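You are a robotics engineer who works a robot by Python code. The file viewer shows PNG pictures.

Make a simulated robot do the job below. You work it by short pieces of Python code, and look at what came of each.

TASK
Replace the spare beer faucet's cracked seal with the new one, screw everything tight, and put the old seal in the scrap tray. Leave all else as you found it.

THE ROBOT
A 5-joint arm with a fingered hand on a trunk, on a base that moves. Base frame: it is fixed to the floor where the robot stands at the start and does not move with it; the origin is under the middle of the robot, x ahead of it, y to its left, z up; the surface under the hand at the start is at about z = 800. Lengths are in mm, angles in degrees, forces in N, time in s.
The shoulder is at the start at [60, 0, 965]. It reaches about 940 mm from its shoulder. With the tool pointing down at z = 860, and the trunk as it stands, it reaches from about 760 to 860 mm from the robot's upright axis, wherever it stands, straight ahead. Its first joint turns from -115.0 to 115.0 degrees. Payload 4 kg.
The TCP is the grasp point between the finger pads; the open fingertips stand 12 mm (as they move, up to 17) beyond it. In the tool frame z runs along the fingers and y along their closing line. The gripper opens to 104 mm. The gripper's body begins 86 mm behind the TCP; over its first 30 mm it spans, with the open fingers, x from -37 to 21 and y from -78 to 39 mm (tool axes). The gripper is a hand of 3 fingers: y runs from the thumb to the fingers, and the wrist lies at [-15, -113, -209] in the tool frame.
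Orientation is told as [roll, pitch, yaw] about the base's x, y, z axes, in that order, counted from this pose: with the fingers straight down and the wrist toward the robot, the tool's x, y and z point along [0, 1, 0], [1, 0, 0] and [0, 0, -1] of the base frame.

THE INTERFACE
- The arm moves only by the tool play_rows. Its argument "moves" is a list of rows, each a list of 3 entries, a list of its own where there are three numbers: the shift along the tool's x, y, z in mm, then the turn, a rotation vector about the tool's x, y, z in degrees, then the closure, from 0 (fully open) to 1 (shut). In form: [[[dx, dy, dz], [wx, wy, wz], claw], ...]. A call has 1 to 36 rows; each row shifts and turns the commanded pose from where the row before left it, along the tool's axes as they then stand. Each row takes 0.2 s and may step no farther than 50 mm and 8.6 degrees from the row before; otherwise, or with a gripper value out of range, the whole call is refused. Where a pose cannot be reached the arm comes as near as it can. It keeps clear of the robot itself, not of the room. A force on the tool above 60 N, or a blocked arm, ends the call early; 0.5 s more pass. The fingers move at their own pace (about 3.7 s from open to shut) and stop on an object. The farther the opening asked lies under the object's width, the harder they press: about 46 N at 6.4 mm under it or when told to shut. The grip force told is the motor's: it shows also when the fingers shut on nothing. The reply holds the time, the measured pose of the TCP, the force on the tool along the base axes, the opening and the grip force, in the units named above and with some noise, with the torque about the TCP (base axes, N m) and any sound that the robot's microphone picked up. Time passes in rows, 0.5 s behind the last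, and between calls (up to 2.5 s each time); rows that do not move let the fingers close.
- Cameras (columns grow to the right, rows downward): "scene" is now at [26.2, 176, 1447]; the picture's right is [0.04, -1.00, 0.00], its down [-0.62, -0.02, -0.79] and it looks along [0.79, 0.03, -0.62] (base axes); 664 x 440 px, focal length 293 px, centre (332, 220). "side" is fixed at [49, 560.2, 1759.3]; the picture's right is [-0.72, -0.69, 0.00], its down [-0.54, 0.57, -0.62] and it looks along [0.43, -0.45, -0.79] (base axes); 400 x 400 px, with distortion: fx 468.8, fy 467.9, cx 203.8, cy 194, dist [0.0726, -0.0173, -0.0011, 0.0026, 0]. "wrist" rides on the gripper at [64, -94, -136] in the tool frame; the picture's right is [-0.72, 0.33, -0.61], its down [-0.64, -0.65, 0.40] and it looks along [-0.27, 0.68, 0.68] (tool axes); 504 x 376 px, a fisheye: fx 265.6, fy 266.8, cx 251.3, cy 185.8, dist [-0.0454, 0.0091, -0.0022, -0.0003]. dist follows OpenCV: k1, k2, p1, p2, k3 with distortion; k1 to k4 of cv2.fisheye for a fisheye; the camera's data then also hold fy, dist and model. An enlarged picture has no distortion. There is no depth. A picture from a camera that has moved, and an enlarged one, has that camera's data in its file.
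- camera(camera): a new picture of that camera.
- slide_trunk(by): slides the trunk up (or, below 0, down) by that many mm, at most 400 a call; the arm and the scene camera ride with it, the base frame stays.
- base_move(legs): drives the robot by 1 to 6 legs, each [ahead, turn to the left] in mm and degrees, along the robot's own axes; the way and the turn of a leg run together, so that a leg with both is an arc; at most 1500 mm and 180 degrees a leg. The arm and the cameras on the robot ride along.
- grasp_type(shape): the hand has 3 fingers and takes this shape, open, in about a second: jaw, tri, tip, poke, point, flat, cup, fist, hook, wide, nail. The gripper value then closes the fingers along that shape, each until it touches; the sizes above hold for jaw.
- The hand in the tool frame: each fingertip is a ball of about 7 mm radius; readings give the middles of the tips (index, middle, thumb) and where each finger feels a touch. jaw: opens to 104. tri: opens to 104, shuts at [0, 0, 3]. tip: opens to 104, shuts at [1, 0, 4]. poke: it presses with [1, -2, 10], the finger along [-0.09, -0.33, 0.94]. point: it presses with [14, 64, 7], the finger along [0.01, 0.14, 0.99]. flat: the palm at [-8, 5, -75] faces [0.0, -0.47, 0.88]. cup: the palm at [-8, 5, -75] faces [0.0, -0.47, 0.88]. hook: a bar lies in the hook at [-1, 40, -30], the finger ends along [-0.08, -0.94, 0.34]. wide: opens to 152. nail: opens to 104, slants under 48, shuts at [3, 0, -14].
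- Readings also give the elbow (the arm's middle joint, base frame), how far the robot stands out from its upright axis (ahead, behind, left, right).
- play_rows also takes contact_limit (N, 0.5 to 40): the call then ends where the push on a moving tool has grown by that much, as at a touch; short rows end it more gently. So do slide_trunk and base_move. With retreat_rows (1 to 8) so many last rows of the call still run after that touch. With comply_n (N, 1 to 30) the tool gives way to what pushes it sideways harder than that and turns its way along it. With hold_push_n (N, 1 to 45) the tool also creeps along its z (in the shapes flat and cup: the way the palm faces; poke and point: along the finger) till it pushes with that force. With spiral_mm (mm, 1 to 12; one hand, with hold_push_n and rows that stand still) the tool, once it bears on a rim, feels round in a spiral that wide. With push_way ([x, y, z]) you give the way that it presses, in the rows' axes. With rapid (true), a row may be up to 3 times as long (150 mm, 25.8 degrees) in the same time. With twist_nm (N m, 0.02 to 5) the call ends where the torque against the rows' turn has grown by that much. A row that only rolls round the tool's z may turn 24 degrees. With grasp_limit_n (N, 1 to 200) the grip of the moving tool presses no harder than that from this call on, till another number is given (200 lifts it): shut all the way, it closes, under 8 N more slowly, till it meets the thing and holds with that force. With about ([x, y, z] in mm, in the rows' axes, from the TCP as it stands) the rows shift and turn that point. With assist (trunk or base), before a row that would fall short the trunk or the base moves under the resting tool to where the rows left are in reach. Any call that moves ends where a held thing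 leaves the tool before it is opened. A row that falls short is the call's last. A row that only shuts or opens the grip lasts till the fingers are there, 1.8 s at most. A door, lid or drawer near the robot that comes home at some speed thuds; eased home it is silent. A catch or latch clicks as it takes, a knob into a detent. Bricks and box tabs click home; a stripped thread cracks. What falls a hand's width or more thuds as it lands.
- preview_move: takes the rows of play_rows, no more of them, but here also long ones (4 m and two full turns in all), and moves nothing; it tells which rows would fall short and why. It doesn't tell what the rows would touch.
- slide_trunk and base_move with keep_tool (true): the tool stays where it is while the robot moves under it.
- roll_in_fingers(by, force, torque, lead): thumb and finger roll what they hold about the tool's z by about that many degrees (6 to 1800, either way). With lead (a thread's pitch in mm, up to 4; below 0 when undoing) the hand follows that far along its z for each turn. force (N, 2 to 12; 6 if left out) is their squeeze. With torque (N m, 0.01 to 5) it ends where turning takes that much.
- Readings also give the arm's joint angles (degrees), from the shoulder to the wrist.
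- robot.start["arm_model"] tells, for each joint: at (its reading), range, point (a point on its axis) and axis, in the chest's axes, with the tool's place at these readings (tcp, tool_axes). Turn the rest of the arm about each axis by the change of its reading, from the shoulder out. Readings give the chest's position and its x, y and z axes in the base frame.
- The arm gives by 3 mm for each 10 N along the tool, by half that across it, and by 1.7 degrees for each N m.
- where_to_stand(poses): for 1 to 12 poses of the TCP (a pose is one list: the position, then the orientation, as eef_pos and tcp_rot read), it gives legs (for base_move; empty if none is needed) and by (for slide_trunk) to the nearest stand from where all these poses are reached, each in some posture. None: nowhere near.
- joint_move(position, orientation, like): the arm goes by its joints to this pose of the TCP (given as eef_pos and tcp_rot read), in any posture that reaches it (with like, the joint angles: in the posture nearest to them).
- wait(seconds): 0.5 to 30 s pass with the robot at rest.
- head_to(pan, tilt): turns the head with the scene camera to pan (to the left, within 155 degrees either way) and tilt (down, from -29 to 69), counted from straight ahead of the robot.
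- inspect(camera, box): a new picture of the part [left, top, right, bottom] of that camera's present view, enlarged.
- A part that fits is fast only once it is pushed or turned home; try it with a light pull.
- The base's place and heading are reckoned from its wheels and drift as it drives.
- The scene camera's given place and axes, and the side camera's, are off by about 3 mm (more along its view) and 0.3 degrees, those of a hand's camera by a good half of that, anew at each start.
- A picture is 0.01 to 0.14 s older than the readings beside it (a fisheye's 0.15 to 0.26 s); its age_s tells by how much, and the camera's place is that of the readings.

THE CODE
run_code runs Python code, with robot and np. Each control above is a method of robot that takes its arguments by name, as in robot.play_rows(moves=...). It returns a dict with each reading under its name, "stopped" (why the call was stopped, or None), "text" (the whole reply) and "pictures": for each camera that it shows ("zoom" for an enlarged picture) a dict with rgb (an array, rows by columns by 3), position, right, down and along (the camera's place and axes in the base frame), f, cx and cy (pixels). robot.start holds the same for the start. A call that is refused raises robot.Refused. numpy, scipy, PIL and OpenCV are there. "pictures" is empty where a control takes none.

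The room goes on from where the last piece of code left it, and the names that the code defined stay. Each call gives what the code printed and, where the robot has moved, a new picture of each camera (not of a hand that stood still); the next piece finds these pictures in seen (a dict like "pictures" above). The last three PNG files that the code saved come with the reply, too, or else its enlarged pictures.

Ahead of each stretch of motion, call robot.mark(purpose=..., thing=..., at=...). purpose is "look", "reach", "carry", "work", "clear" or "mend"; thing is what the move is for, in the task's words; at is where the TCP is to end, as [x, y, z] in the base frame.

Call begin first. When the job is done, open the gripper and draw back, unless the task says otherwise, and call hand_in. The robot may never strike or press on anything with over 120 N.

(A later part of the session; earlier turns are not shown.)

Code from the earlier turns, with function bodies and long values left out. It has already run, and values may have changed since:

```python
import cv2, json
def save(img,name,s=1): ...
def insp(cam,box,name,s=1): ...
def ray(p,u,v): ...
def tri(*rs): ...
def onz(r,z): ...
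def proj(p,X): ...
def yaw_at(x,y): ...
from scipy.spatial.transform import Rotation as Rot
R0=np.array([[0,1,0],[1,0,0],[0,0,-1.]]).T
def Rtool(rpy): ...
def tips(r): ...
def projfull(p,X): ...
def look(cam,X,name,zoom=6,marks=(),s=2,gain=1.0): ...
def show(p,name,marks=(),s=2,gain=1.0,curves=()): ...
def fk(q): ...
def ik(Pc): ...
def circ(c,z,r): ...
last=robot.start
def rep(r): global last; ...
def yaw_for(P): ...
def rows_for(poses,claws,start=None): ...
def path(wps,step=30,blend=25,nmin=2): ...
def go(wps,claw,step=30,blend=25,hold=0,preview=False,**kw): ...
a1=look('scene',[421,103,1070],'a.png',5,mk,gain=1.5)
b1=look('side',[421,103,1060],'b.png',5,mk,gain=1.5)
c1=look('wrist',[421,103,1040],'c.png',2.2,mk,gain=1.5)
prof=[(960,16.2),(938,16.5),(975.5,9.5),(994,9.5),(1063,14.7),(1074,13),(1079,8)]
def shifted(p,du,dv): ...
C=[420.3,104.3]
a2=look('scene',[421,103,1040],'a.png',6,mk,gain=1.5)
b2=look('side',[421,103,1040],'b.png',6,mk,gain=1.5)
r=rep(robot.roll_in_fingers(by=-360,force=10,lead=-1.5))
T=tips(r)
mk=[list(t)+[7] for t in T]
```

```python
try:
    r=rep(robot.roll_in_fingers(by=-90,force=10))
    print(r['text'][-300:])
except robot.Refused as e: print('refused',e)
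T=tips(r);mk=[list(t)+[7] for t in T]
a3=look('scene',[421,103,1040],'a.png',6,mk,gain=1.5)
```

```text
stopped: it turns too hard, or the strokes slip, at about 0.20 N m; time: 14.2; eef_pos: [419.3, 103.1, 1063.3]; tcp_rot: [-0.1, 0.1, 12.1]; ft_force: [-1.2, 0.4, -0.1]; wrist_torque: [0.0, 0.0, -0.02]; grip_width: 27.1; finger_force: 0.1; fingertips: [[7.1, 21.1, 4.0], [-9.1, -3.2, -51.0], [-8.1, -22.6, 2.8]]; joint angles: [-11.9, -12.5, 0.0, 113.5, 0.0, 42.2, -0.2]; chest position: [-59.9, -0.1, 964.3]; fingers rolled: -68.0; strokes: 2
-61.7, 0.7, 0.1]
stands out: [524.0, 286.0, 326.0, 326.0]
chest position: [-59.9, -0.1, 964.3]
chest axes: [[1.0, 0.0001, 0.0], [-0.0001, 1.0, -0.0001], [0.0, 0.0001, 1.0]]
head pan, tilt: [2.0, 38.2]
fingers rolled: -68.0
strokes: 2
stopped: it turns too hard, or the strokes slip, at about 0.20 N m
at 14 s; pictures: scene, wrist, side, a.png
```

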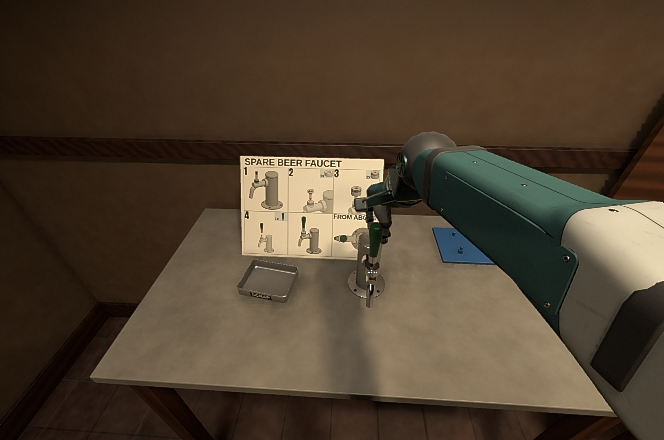

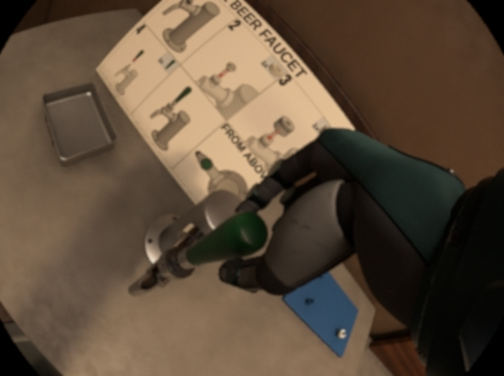

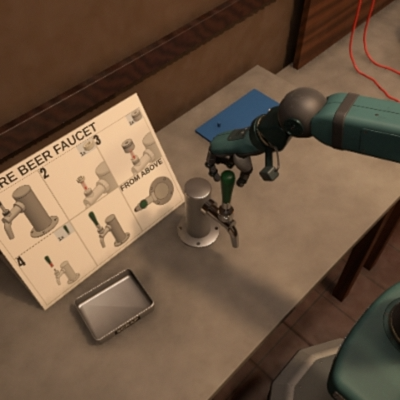

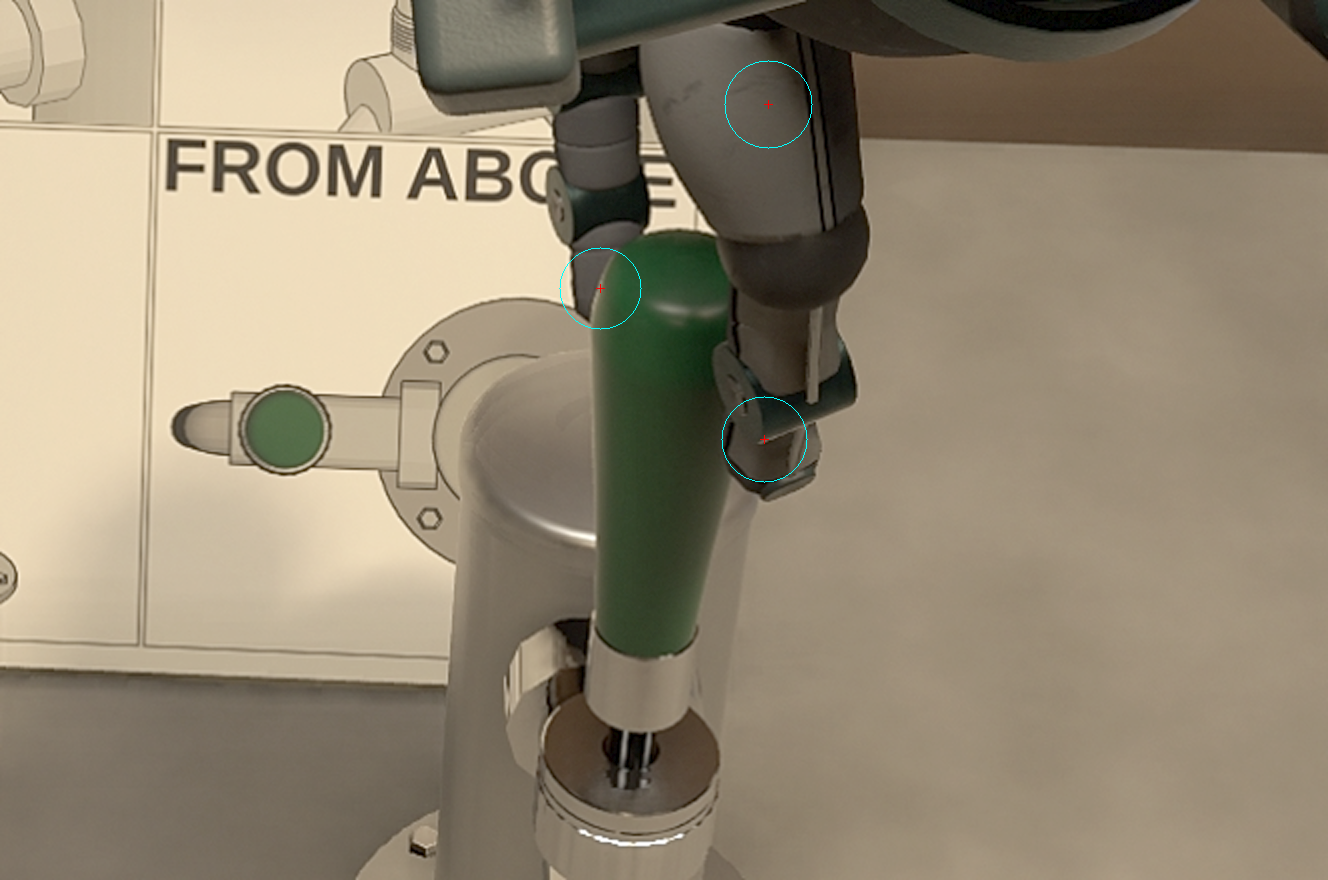

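```python
def crop(p,X,w,h,s=5,gain=1.3):
    u,v=proj(p,X);im=cv2.getRectSubPix(p['rgb'],(w,h),(float(u),float(v)))
    im=cv2.resize(im,None,fx=s,fy=s,interpolation=cv2.INTER_CUBIC)
    return (255*(im/255.)**(1/gain)).astype(np.uint8)
b4=look('side',[421,103,1040],'t.png',6)
save(np.vstack([np.hstack([crop(p,[419,103.5,980],110,100) for p in (a2,a3)]),np.hstack([crop(p,[419,103.5,980],110,100) for p in (b2,b4)])]),'a.png')
AX=np.array([0,np.sin(np.radians(37)),np.cos(np.radians(37))])
WR=np.array([-15.1,-113.3,-209.1])
def shoulder():
    return np.array(last['chest position'])+60*np.array(last['chest axes'])[0]
def pinch_pose(C,psi,off=(0,0,3.5)):
    # pose with the point 'off' (tool) at C, tool y level at heading psi (deg, base), reachable by the 5-joint arm
    sh=shoulder();off=np.array(off,float)
    def mk(b):
        R=Rtool([b,0,psi]);return np.array(C,float)-R@off,R
    def f(b):
        P,R=mk(b);w=P+R@WR-sh;a=R@AX
        return (w[0]*a[1]-w[1]*a[0])/np.hypot(w[0],w[1])
    from scipy.optimize import brentq
    b=brentq(f,-80,80);P,R=mk(b);return P,R,b
for d in (-40,-30,-20,-10,0,10,20,30,40):
    P,R,b=pinch_pose([419.2,104.5,1061],12+d);print(d,P.round(1),round(b,1),(P+R@WR).round())
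poses=[pinch_pose([419.2,104.5,1061],12+d)[:2] for d in np.arange(0,31,5)]
print(robot.preview_move(moves=rows_for(poses,[1]*len(poses)))['text'])
poses=[pinch_pose([419.2,104.5,1061],12-d)[:2] for d in np.arange(0,31,5)]
print(robot.preview_move(moves=rows_for(poses,[1]*len(poses)))['text'])
```

```text
-40 [ 418.3  102.7 1063.9] 34.5 [ 257.   40. 1228.]
-30 [ 418.8  103.2 1064.2] 23.1 [ 281.   47. 1251.]
-20 [ 419.1  103.6 1064.4] 14.4 [ 298.   54. 1263.]
-10 [ 419.2  104.1 1064.5] 6.9 [ 307.   60. 1270.]
0 [ 419.2  104.5 1064.5] 0.0 [ 312.   66. 1274.]
10 [ 419.   104.9 1064.5] -6.8 [ 310.   72. 1274.]
20 [ 418.7  105.2 1064.4] -14.1 [ 303.   76. 1271.]
30 [ 418.3  105.5 1064.2] -22.4 [ 290.   79. 1263.]
40 [ 417.7  105.7 1063.9] -32.8 [ 269.   78. 1248.]
every row is in reach
fingertips at the last pose, as now bent (base frame): [[430.0, 124.0, 1058.0], [408.0, 112.0, 1115.0], [407.0, 85.0, 1065.0]]
every row is in reach
fingertips at the last pose, as now bent (base frame): [[440.0, 105.0, 1064.0], [406.0, 78.0, 1108.0], [395.0, 105.0, 1059.0]]
at 14 s; pictures: scene, wrist, side, t.png, a.png
```

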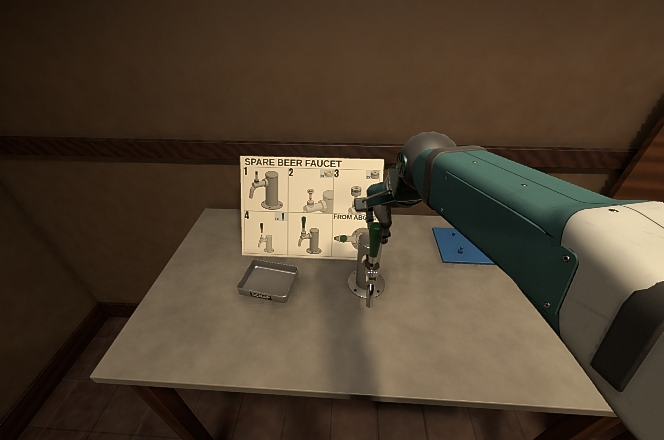

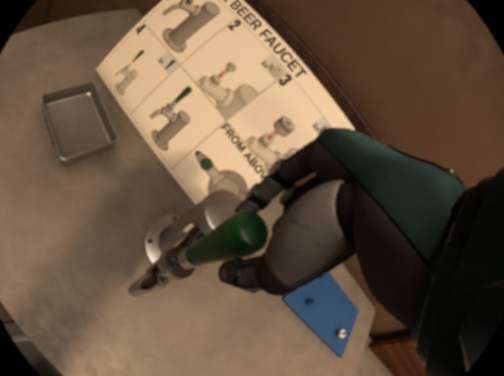

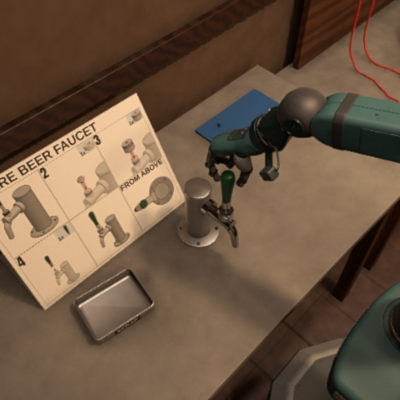

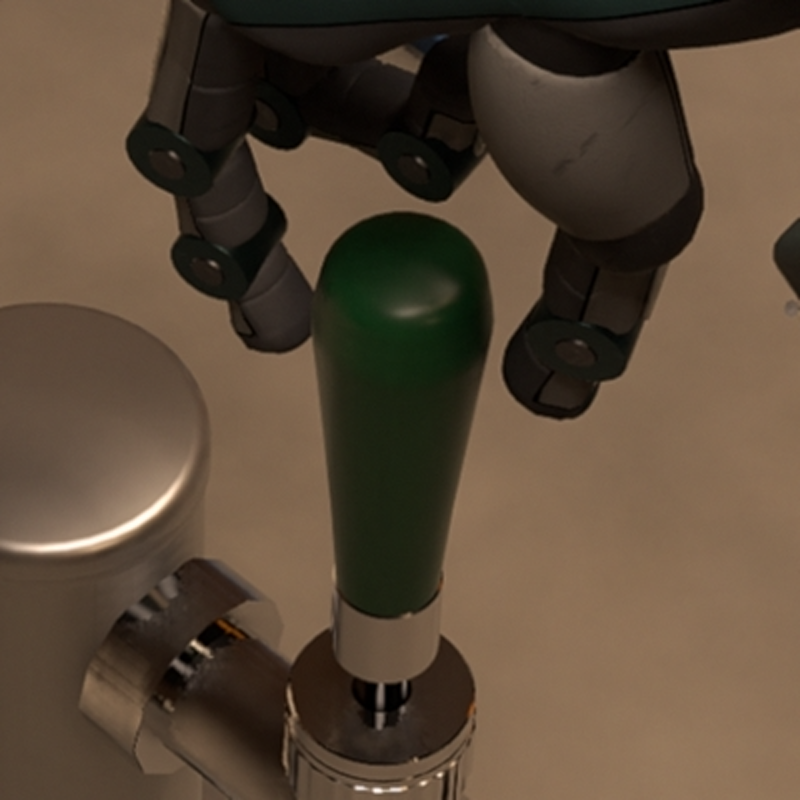

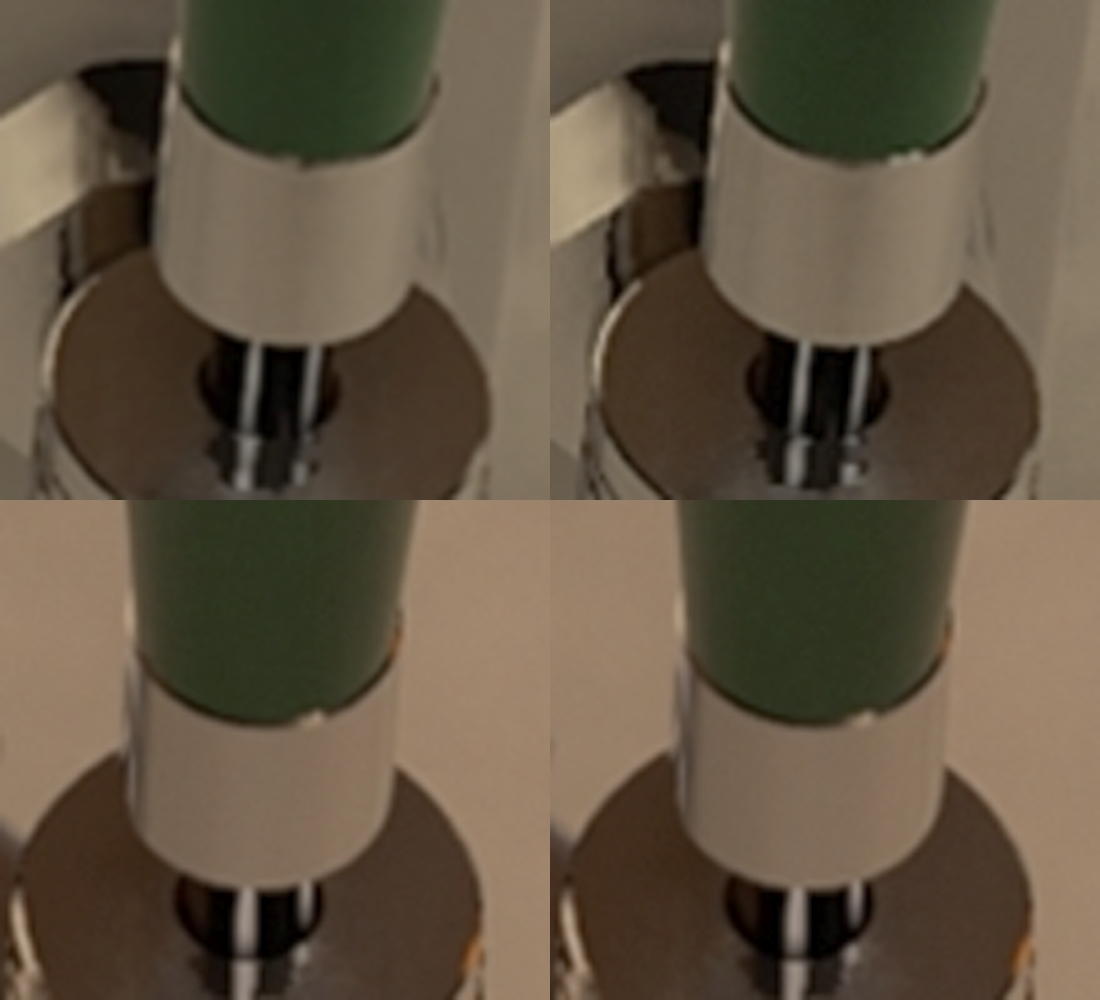

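```python
def fkw(r):
    p,R,_=fk(r['joint angles']);A=np.array(r['chest axes']).T
    Rw=A@R
    return (A@p+r['chest position']).round(1),Rot.from_matrix(Rw@R0.T).as_euler('xyz',degrees=True).round(2)
print(fkw(last),last['eef_pos'],last['tcp_rot'])
def cur_psi(): 
    R=Rtool(last['tcp_rot']);return np.degrees(np.arctan2(R[1,1],R[0,1]))
def swing_poses(C0,C1,p0,p1,dstep=4.5):
    n=max(1,int(np.ceil(abs(p1-p0)/dstep)))
    return [pinch_pose(np.array(C0)+(np.array(C1)-np.array(C0))*t,p0+(p1-p0)*t)[:2] for t in np.arange(1,n+1)/n]
CH=np.array([419.0,104.3,1061.0])
poses=swing_poses(CH,CH,cur_psi(),12-20)
r=rep(robot.play_rows(moves=rows_for(poses,[0.64]*len(poses)),grasp_limit_n=30))
print(poses[-1][0],fkw(r))
```

```text
(array([ 418.7,  103.4, 1063.1]), array([-0.12,  0.2 , 12.07])) [419.3, 103.1, 1063.3] [-0.1, 0.1, 12.1]
time: 15.7; eef_pos: [418.8, 103.9, 1066.2]; tcp_rot: [14.5, 0.1, -7.9]; ft_force: [0.2, -0.5, -0.2]; wrist_torque: [-0.03, 0.02, 0.0]; grip_width: 33.3; finger_force: 0.1; fingertips: [[0.2, 26.5, 4.7], [-9.6, -4.0, -47.1], [-0.7, -26.8, 3.1]]; joint angles: [-10.2, -15.3, 0.0, 117.2, 0.0, 38.8, 23.1]; joints allow a turn about the tool's z of: [0.0, 0.0]; chest position: [-59.7, -0.0, 964.3]
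[ 418.87930295  103.44119588 1064.39085354] (array([ 418.4,  103.3, 1065.9]), array([14.39,  0.03, -8.07]))
at 16 s; pictures: scene, wrist, side
```

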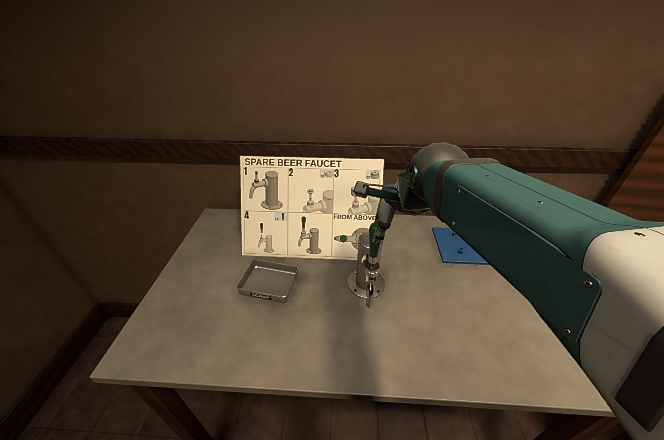

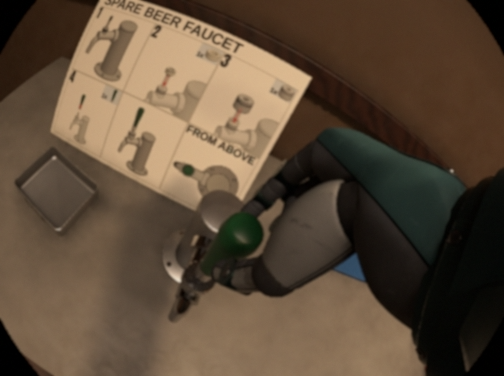

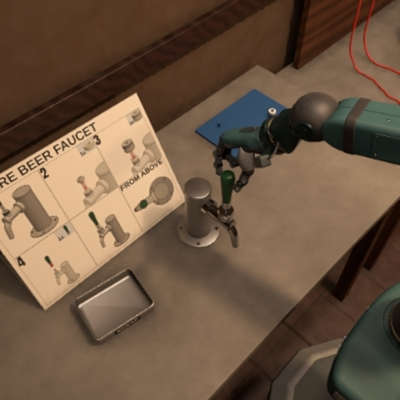

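```python
CMD=[np.array([418.7,103.9,1065.9]),Rtool([14.4,0.0,-8.0])]
def sync():
    global CMD
    CMD=[np.array(last['eef_pos'],float),Rtool(last['tcp_rot'])]
def play(poses,claws,**kw):
    global CMD
    if np.isscalar(claws): claws=[claws]*len(poses)
    r=rep(robot.play_rows(moves=rows_for(poses,claws,start=CMD),**kw))
    if r['stopped'] or 'hold_push_n' in kw or 'comply_n' in kw: sync()
    else: CMD=[np.array(poses[-1][0],float),poses[-1][1]]
    return r
def still(n,claw,**kw): return play([tuple(CMD)]*n,claw,**kw)
def cmdC(): return CMD[0]+CMD[1]@np.array([0,0,3.5])
def cmd_psi(): return np.degrees(np.arctan2(CMD[1][1,1],CMD[1][0,1]))
r=still(2,1.0,grasp_limit_n=30)
C=cmdC()
r=play(swing_poses(C,C,cmd_psi(),12,3),1.0,twist_nm=1.2)
print(CMD[0],fkw(r))
```

```text
time: 17.9; eef_pos: [417.7, 104.8, 1065.2]; tcp_rot: [14.1, 0.1, -7.9]; ft_force: [-0.4, 1.8, 0.2]; mean force: [-0.49, 0.34, 0.14]; wrist_torque: [0.0, 0.01, 0.02]; grip_width: 19.1; finger_force: 29.6; fingertips: [[-0.2, 18.6, 3.9], [-8.3, -3.1, -58.4], [0.5, -19.2, 2.5]]; touch: [[-0.7, 13.4, 4.9], None, [-0.3, -14.2, 2.8]]; joint angles: [-10.2, -15.2, 0.0, 117.3, 0.0, 38.8, 22.9]; joints allow a turn about the tool's z of: [0.0, 0.0]; chest position: [-59.8, 0.2, 964.3]
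time: 19.6; eef_pos: [418.4, 102.1, 1064.4]; tcp_rot: [0.0, 0.1, 11.9]; ft_force: [-0.8, -4.2, -0.5]; wrist_torque: [0.1, -0.03, -0.25]; grip_width: 19.5; finger_force: 30.1; fingertips: [[-0.2, 18.6, 3.9], [-7.7, -2.5, -58.8], [6.3, -18.3, 3.2]]; touch: [[0.4, 15.7, 3.7], None, [6.8, -13.7, 3.5]]; joint angles: [-11.7, -12.6, 0.0, 113.4, 0.0, 42.4, -0.1]; joints allow a turn about the tool's z of: [0.0, 0.0]; chest position: [-59.9, -0.4, 964.3]
[ 418.8213065   104.76115248 1066.00995884] (array([ 418.6,  101.3, 1064.4]), array([-0.04,  0.19, 11.76]))
at 20 s; pictures: scene, wrist, side
```

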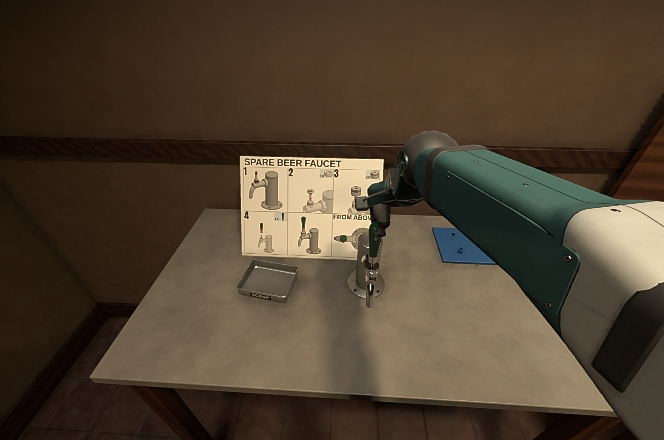

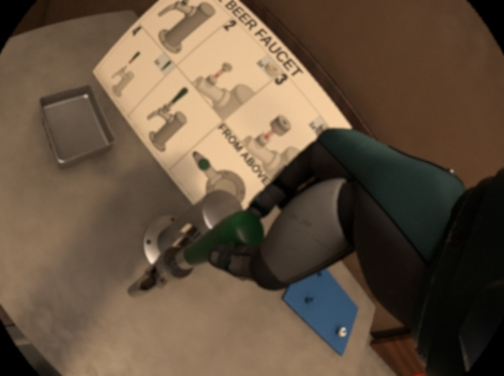

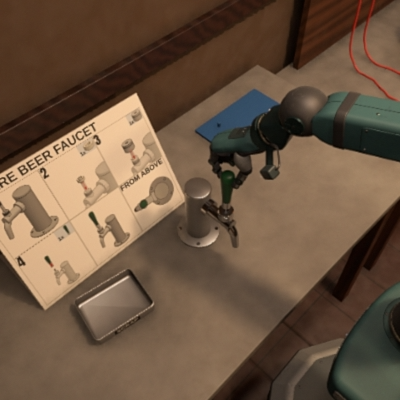

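```python
r=play(swing_poses(C,C+[0.4,-2,0],cmd_psi(),12+18,3),1.0,twist_nm=1.0)
print(CMD[0],fkw(r))
a4=look('scene',[421,103,1040],'a.png',6,gain=1.5)
b5=look('side',[421,103,1040],'b.png',6,gain=1.5)
save(np.vstack([np.hstack([crop(p,[419,103.5,980],110,100) for p in (a2,a4)]),np.hstack([crop(p,[419,103.5,980],110,100) for p in (b2,b5)])]),'c.png')
```

```text
time: 21.3; eef_pos: [417.5, 106.1, 1064.5]; tcp_rot: [-12.8, -0.4, 30.4]; ft_force: [1.2, 3.9, -0.4]; wrist_torque: [0.3, -0.15, 0.01]; grip_width: 18.8; finger_force: 29.9; fingertips: [[0.7, 18.1, 3.7], [-7.7, -2.5, -58.8], [-4.6, -18.4, 2.3]]; touch: [[1.1, 14.9, 4.1], None, [-3.0, -13.9, 1.9]]; joint angles: [-13.9, -13.6, 0.0, 114.8, 0.0, 39.6, -20.7]; joints allow a turn about the tool's z of: [0.0, 0.0]; chest position: [-59.8, 0.2, 964.3]
[ 418.83556022  103.42978461 1065.92394754] (array([ 417.9,  105.3, 1064. ]), array([-12.93,  -0.32,  30.3 ]))
at 21 s; pictures: scene, wrist, side, a.png, b.png, c.png
```

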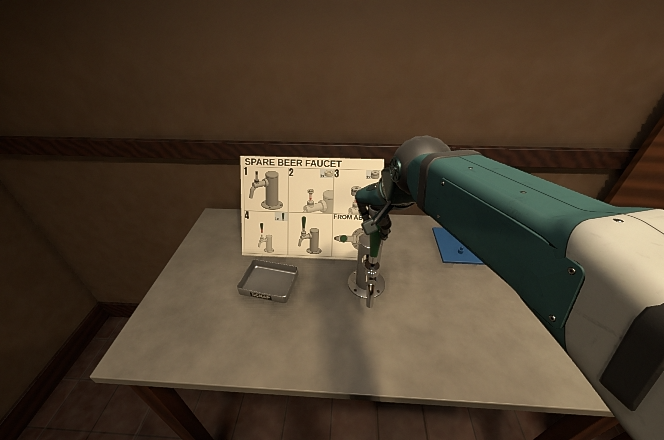

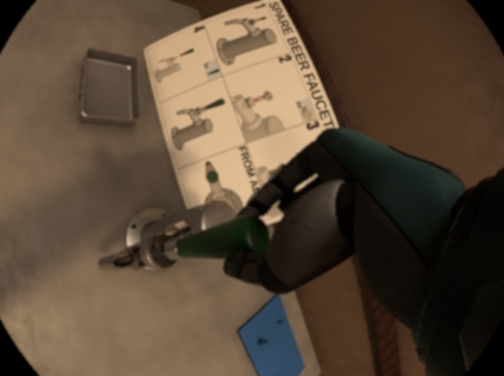

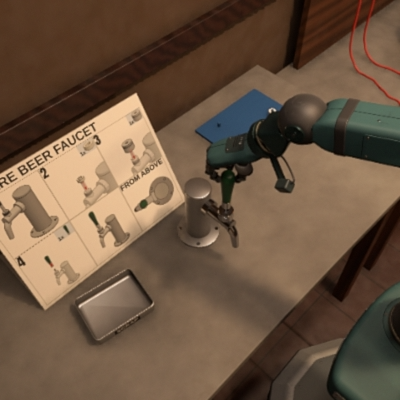

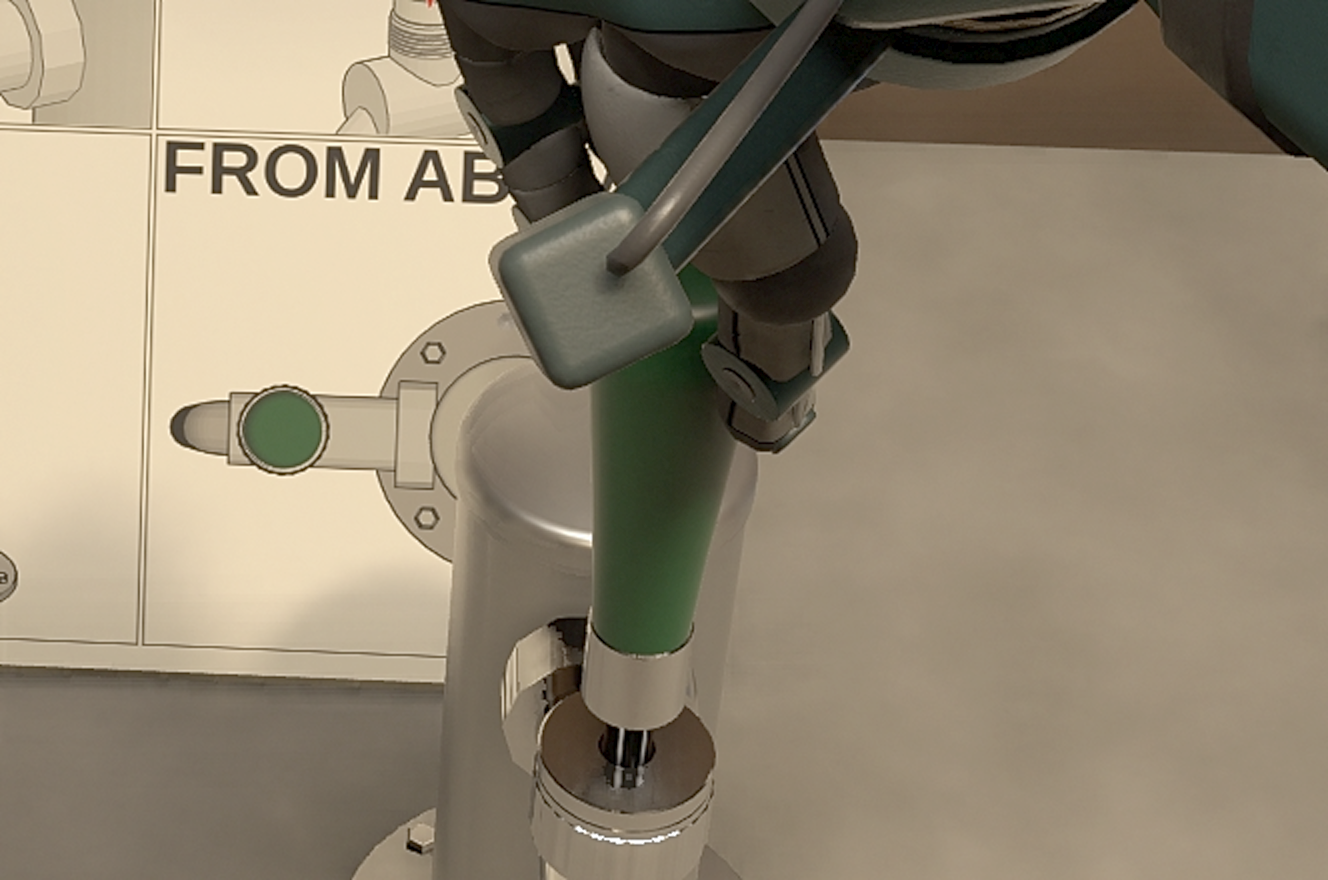

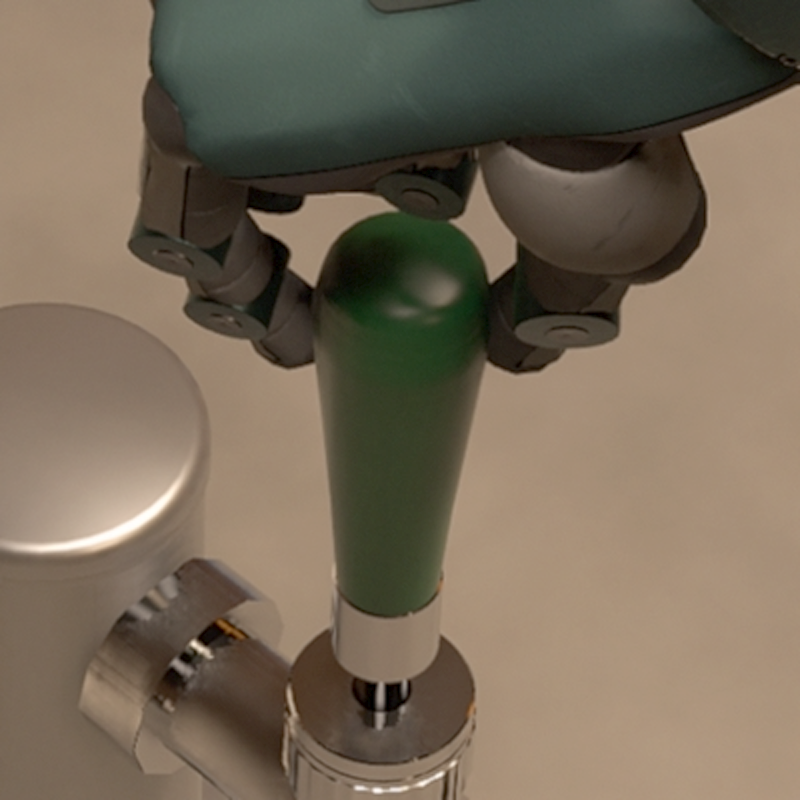

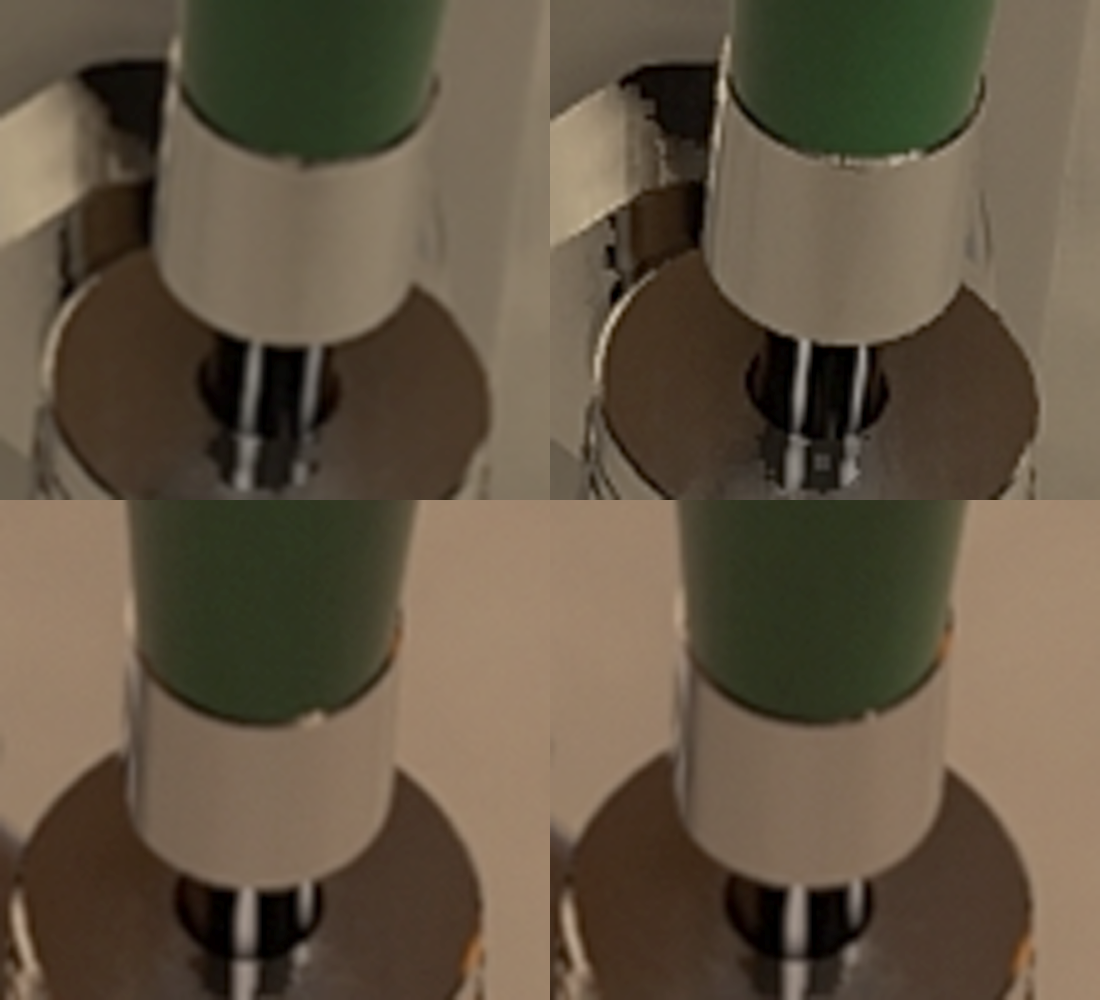

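```python
CH=np.array([418.6,104.0,1062.0])
poses=[tuple(CMD)]+swing_poses(cmdC(),CH,cmd_psi(),yaw_for(CH))
r=play(poses,0.66,grasp_limit_n=8)
print(CMD[0],fkw(r))
r=rep(robot.roll_in_fingers(by=-720,force=6,lead=-2))
if r.get('strokes')==0:
    r=rep(robot.roll_in_fingers(by=-400,force=6))
a5=look('scene',[421,103,1040],'a.png',6,gain=1.5)
b6=look('side',[421,103,1040],'b.png',6,gain=1.5)
save(np.vstack([np.hstack([crop(p,[419,103.5,980],110,100) for p in (a2,a5)]),np.hstack([crop(p,[419,103.5,980],110,100) for p in (b2,b6)])]),'c.png')
```

```text
time: 23.5; eef_pos: [417.4, 103.2, 1064.5]; tcp_rot: [-0.1, 0.0, 12.0]; ft_force: [0.1, 0.3, 0.0]; wrist_torque: [0.0, -0.01, 0.01]; grip_width: 35.4; finger_force: 0.1; fingertips: [[0.5, 25.2, 4.3], [-9.1, -3.8, -47.3], [0.5, -26.6, 3.4]]; joint angles: [-11.9, -12.7, 0.0, 113.6, 0.0, 42.2, -0.1]; joints allow a turn about the tool's z of: [0.0, 0.0]; chest position: [-59.9, -0.1, 964.3]
[ 418.6  104.  1065.5] (array([ 418. ,  103.2, 1063.9]), array([-0.06,  0.09, 11.97]))
stopped: the wrist has no room to roll; time: 25.3; eef_pos: [419.2, 102.9, 1064.1]; tcp_rot: [-0.2, 0.0, 12.0]; ft_force: [0.6, 0.2, -0.1]; mean force: [1.87, 0.05, -0.13]; wrist_torque: [0.03, -0.05, 0.01]; grip_width: 23.8; finger_force: 5.9; fingertips: [[-0.3, 18.7, 3.7], [-8.6, -4.6, -55.8], [-0.7, -20.5, 3.3]]; touch: [[-0.4, 14.8, 3.8], None, [0.3, -14.6, 1.5]]; joint angles: [-11.8, -12.6, 0.0, 113.4, 0.0, 42.2, -0.3]; chest position: [-59.7, -0.1, 964.3]; fingers rolled: 0.0; strokes: 0
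time: 49.7; eef_pos: [418.8, 103.2, 1064.6]; tcp_rot: [-0.2, 0.0, 12.0]; ft_force: [-0.5, -0.1, 0.7]; wrist_torque: [0.01, 0.03, 0.0]; grip_width: 34.6; finger_force: 0.1; fingertips: [[1.3, 23.0, 4.0], [-8.0, -3.2, -48.4], [0.5, -23.9, 3.8]]; joint angles: [-11.9, -12.6, 0.0, 113.4, 0.0, 42.3, -0.2]; chest position: [-59.9, -0.1, 964.3]; fingers rolled: -396.0; strokes: 12
at 50 s; pictures: scene, wrist, side, a.png, b.png, c.png
```

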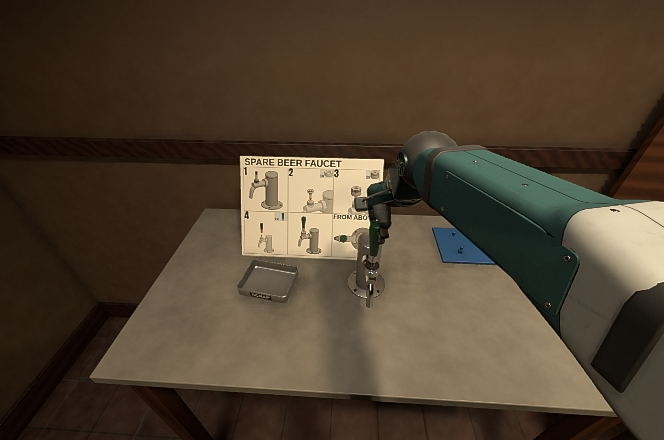

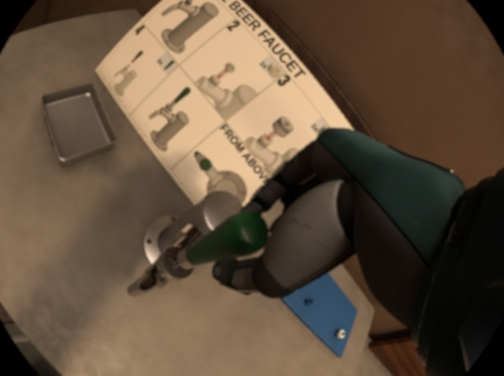

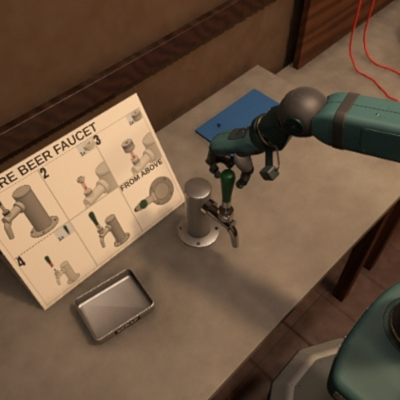

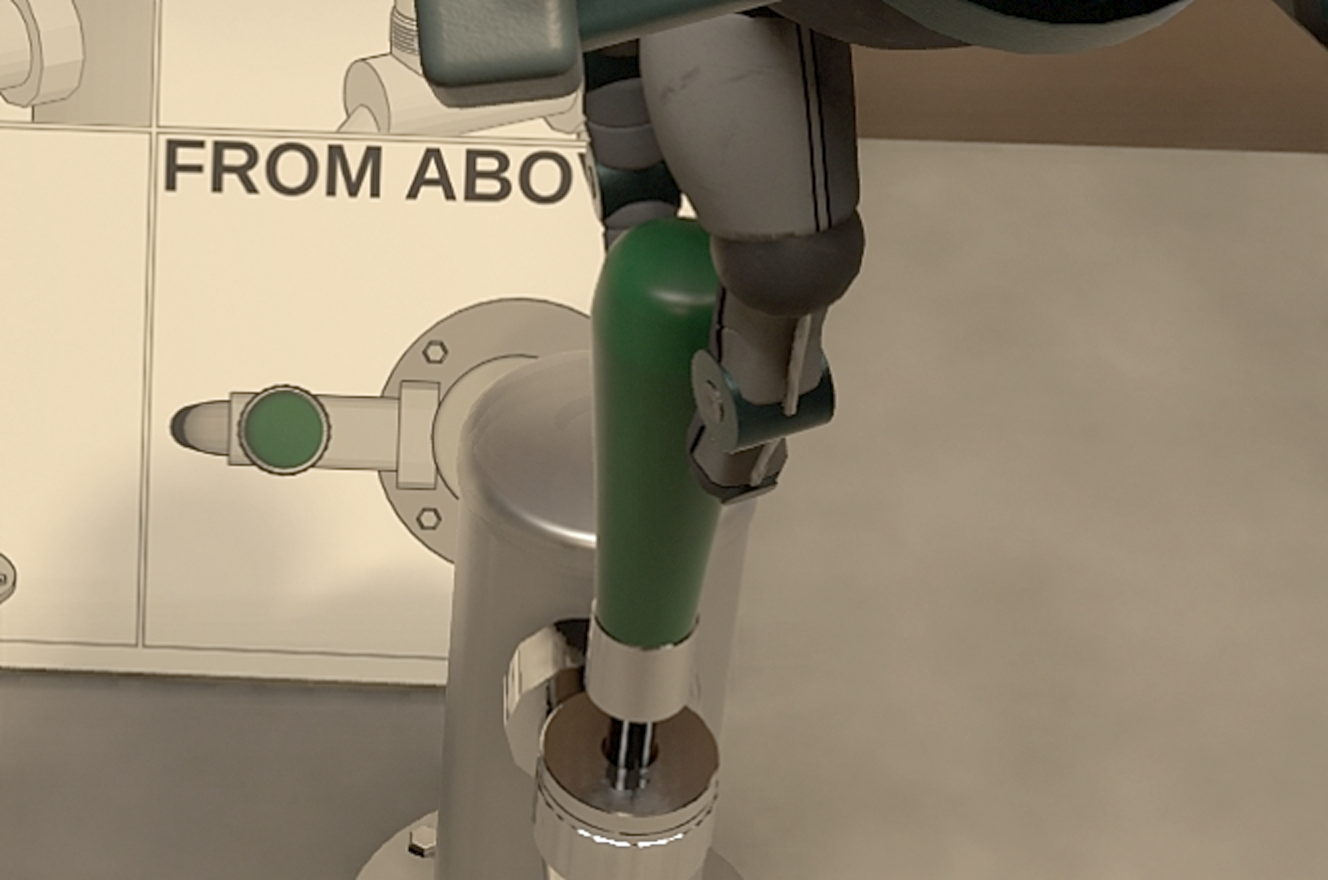

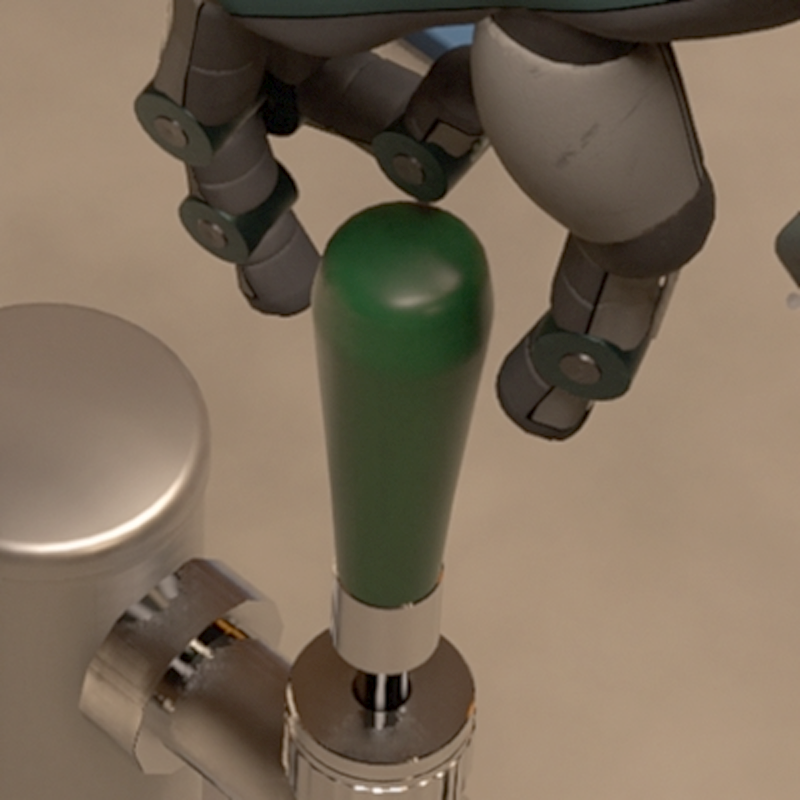

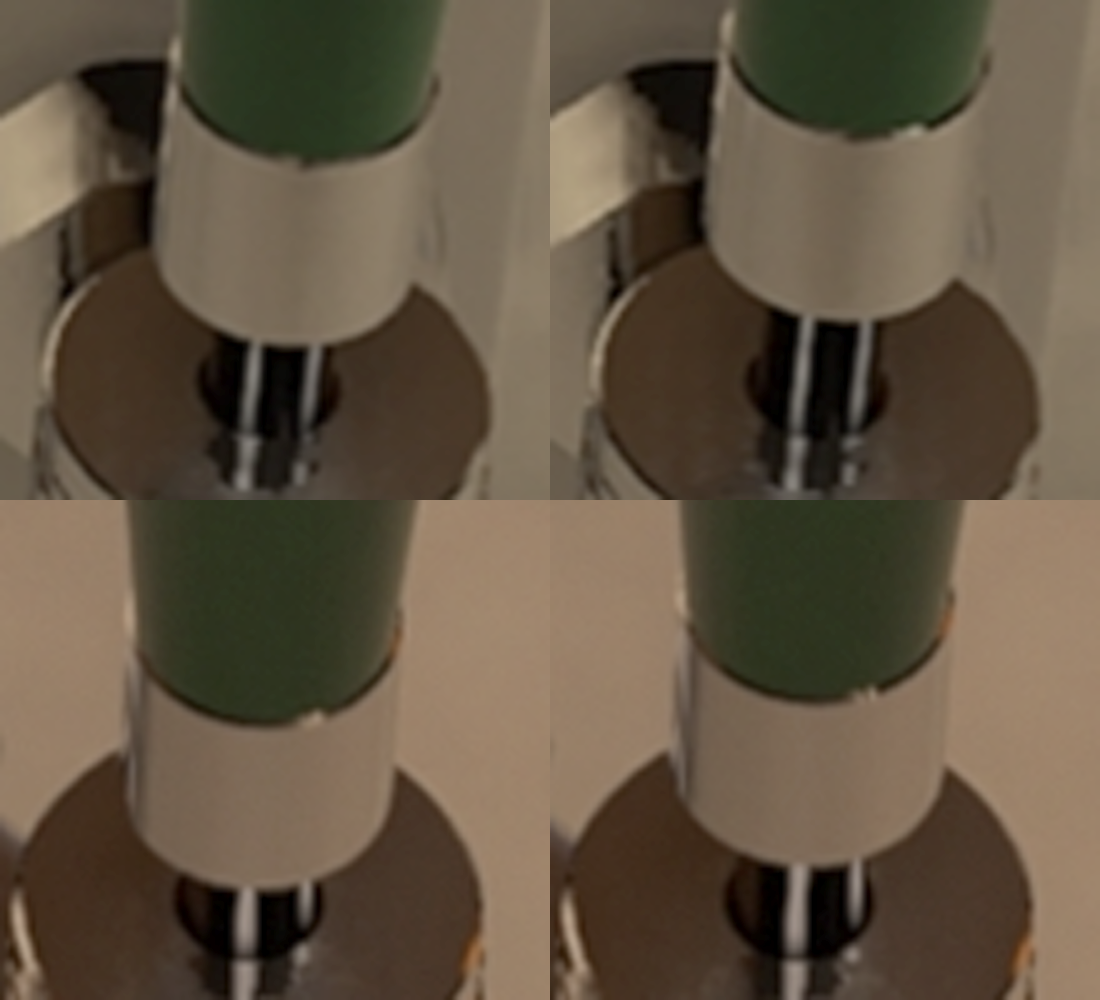

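```python
def gcent(p):
    im=p['rgb'].astype(float);m=(im[...,1]>im[...,0]*1.0+2)&(im[...,2]<im[...,1]*0.75)
    return m
def shift_px(p0,p1,X,w,h,rng=25):
    u,v=np.round(proj(p0,X)).astype(int);u1,v1=np.round(proj(p1,X)).astype(int)
    fr=(proj(p1,X)-[u1,v1])-(proj(p0,X)-[u,v])
    t=p0['rgb'][v-h:v+h,u-w:u+w];s=p1['rgb'][v1-h-rng:v1+h+rng,u1-w-rng:u1+w+rng]
    c=cv2.matchTemplate(s,t,cv2.TM_CCOEFF_NORMED);_,mx,_,(x,y)=cv2.minMaxLoc(c)
    def sub(a,b,c_): return 0.5*(a-c_)/(a-2*b+c_)
    dx=sub(*c[y,x-1:x+2]) if 0<x<c.shape[1]-1 else 0;dy=sub(*c[y-1:y+2,x]) if 0<y<c.shape[0]-1 else 0
    return np.array([x+dx-rng,y+dy-rng])-fr,mx
def rise(p0,p1,X,w=22,h=14):
    d,mx=shift_px(p0,p1,X,w,h);g=proj(p1,np.array(X)+[0,0,1])-proj(p1,X)
    dz=d@g/(g@g);return round(float(dz),2),(d-dz*g).round(1),round(mx,2)
XF=[414,110.5,994]
print(rise(b2,b6,XF))
prev=rise(b2,b6,XF)[0]
for i in range(2):
    r=rep(robot.roll_in_fingers(by=-198,force=6))
    b7=look('side',[421,103,1040],'b.png',6,gain=1.5);z=rise(b2,b7,XF);print(z)
    if r['stopped'] or z[0]-prev<0.7 or abs(z[1][0])>1: break
    prev=z[0]
a6=look('scene',[421,103,1040],'a.png',6,gain=1.5)
save(np.vstack([np.hstack([crop(p,[419,103.5,980],110,100) for p in (a2,a6)]),np.hstack([crop(p,[419,103.5,980],110,100) for p in (b2,b7)])]),'c.png')
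```

```text
(2.67, array([0.2, 0. ]), 0.99)
time: 68.6; eef_pos: [418.8, 103.2, 1064.6]; tcp_rot: [-0.2, 0.0, 12.0]; ft_force: [-0.3, 0.2, -0.4]; mean force: [0.67, -0.02, 0.05]; wrist_torque: [0.01, 0.01, 0.0]; grip_width: 34.9; finger_force: 0.0; fingertips: [[0.0, 24.0, 4.0], [-9.5, -4.2, -51.3], [-0.3, -23.9, 1.6]]; joint angles: [-11.9, -12.6, 0.0, 113.4, 0.0, 42.3, -0.2]; chest position: [-59.9, -0.1, 964.3]; fingers rolled: -197.0; strokes: 8
(3.84, array([-0.1, -0. ]), 0.99)
time: 87.4; eef_pos: [418.8, 103.2, 1064.6]; tcp_rot: [-0.2, 0.0, 12.0]; ft_force: [-0.4, 0.1, 0.0]; mean force: [0.62, 0.19, 0.07]; wrist_torque: [-0.01, -0.01, 0.0]; grip_width: 32.5; finger_force: 0.1; fingertips: [[0.4, 22.9, 4.2], [-8.1, -3.5, -51.1], [0.2, -24.1, 3.1]]; joint angles: [-11.9, -12.6, 0.0, 113.4, 0.0, 42.3, -0.2]; chest position: [-59.9, -0.1, 964.3]; fingers rolled: -196.0; strokes: 8
(5.2, array([-0.1, -0. ]), 0.99)
at 87 s; pictures: scene, wrist, side, b.png, a.png, c.png
```

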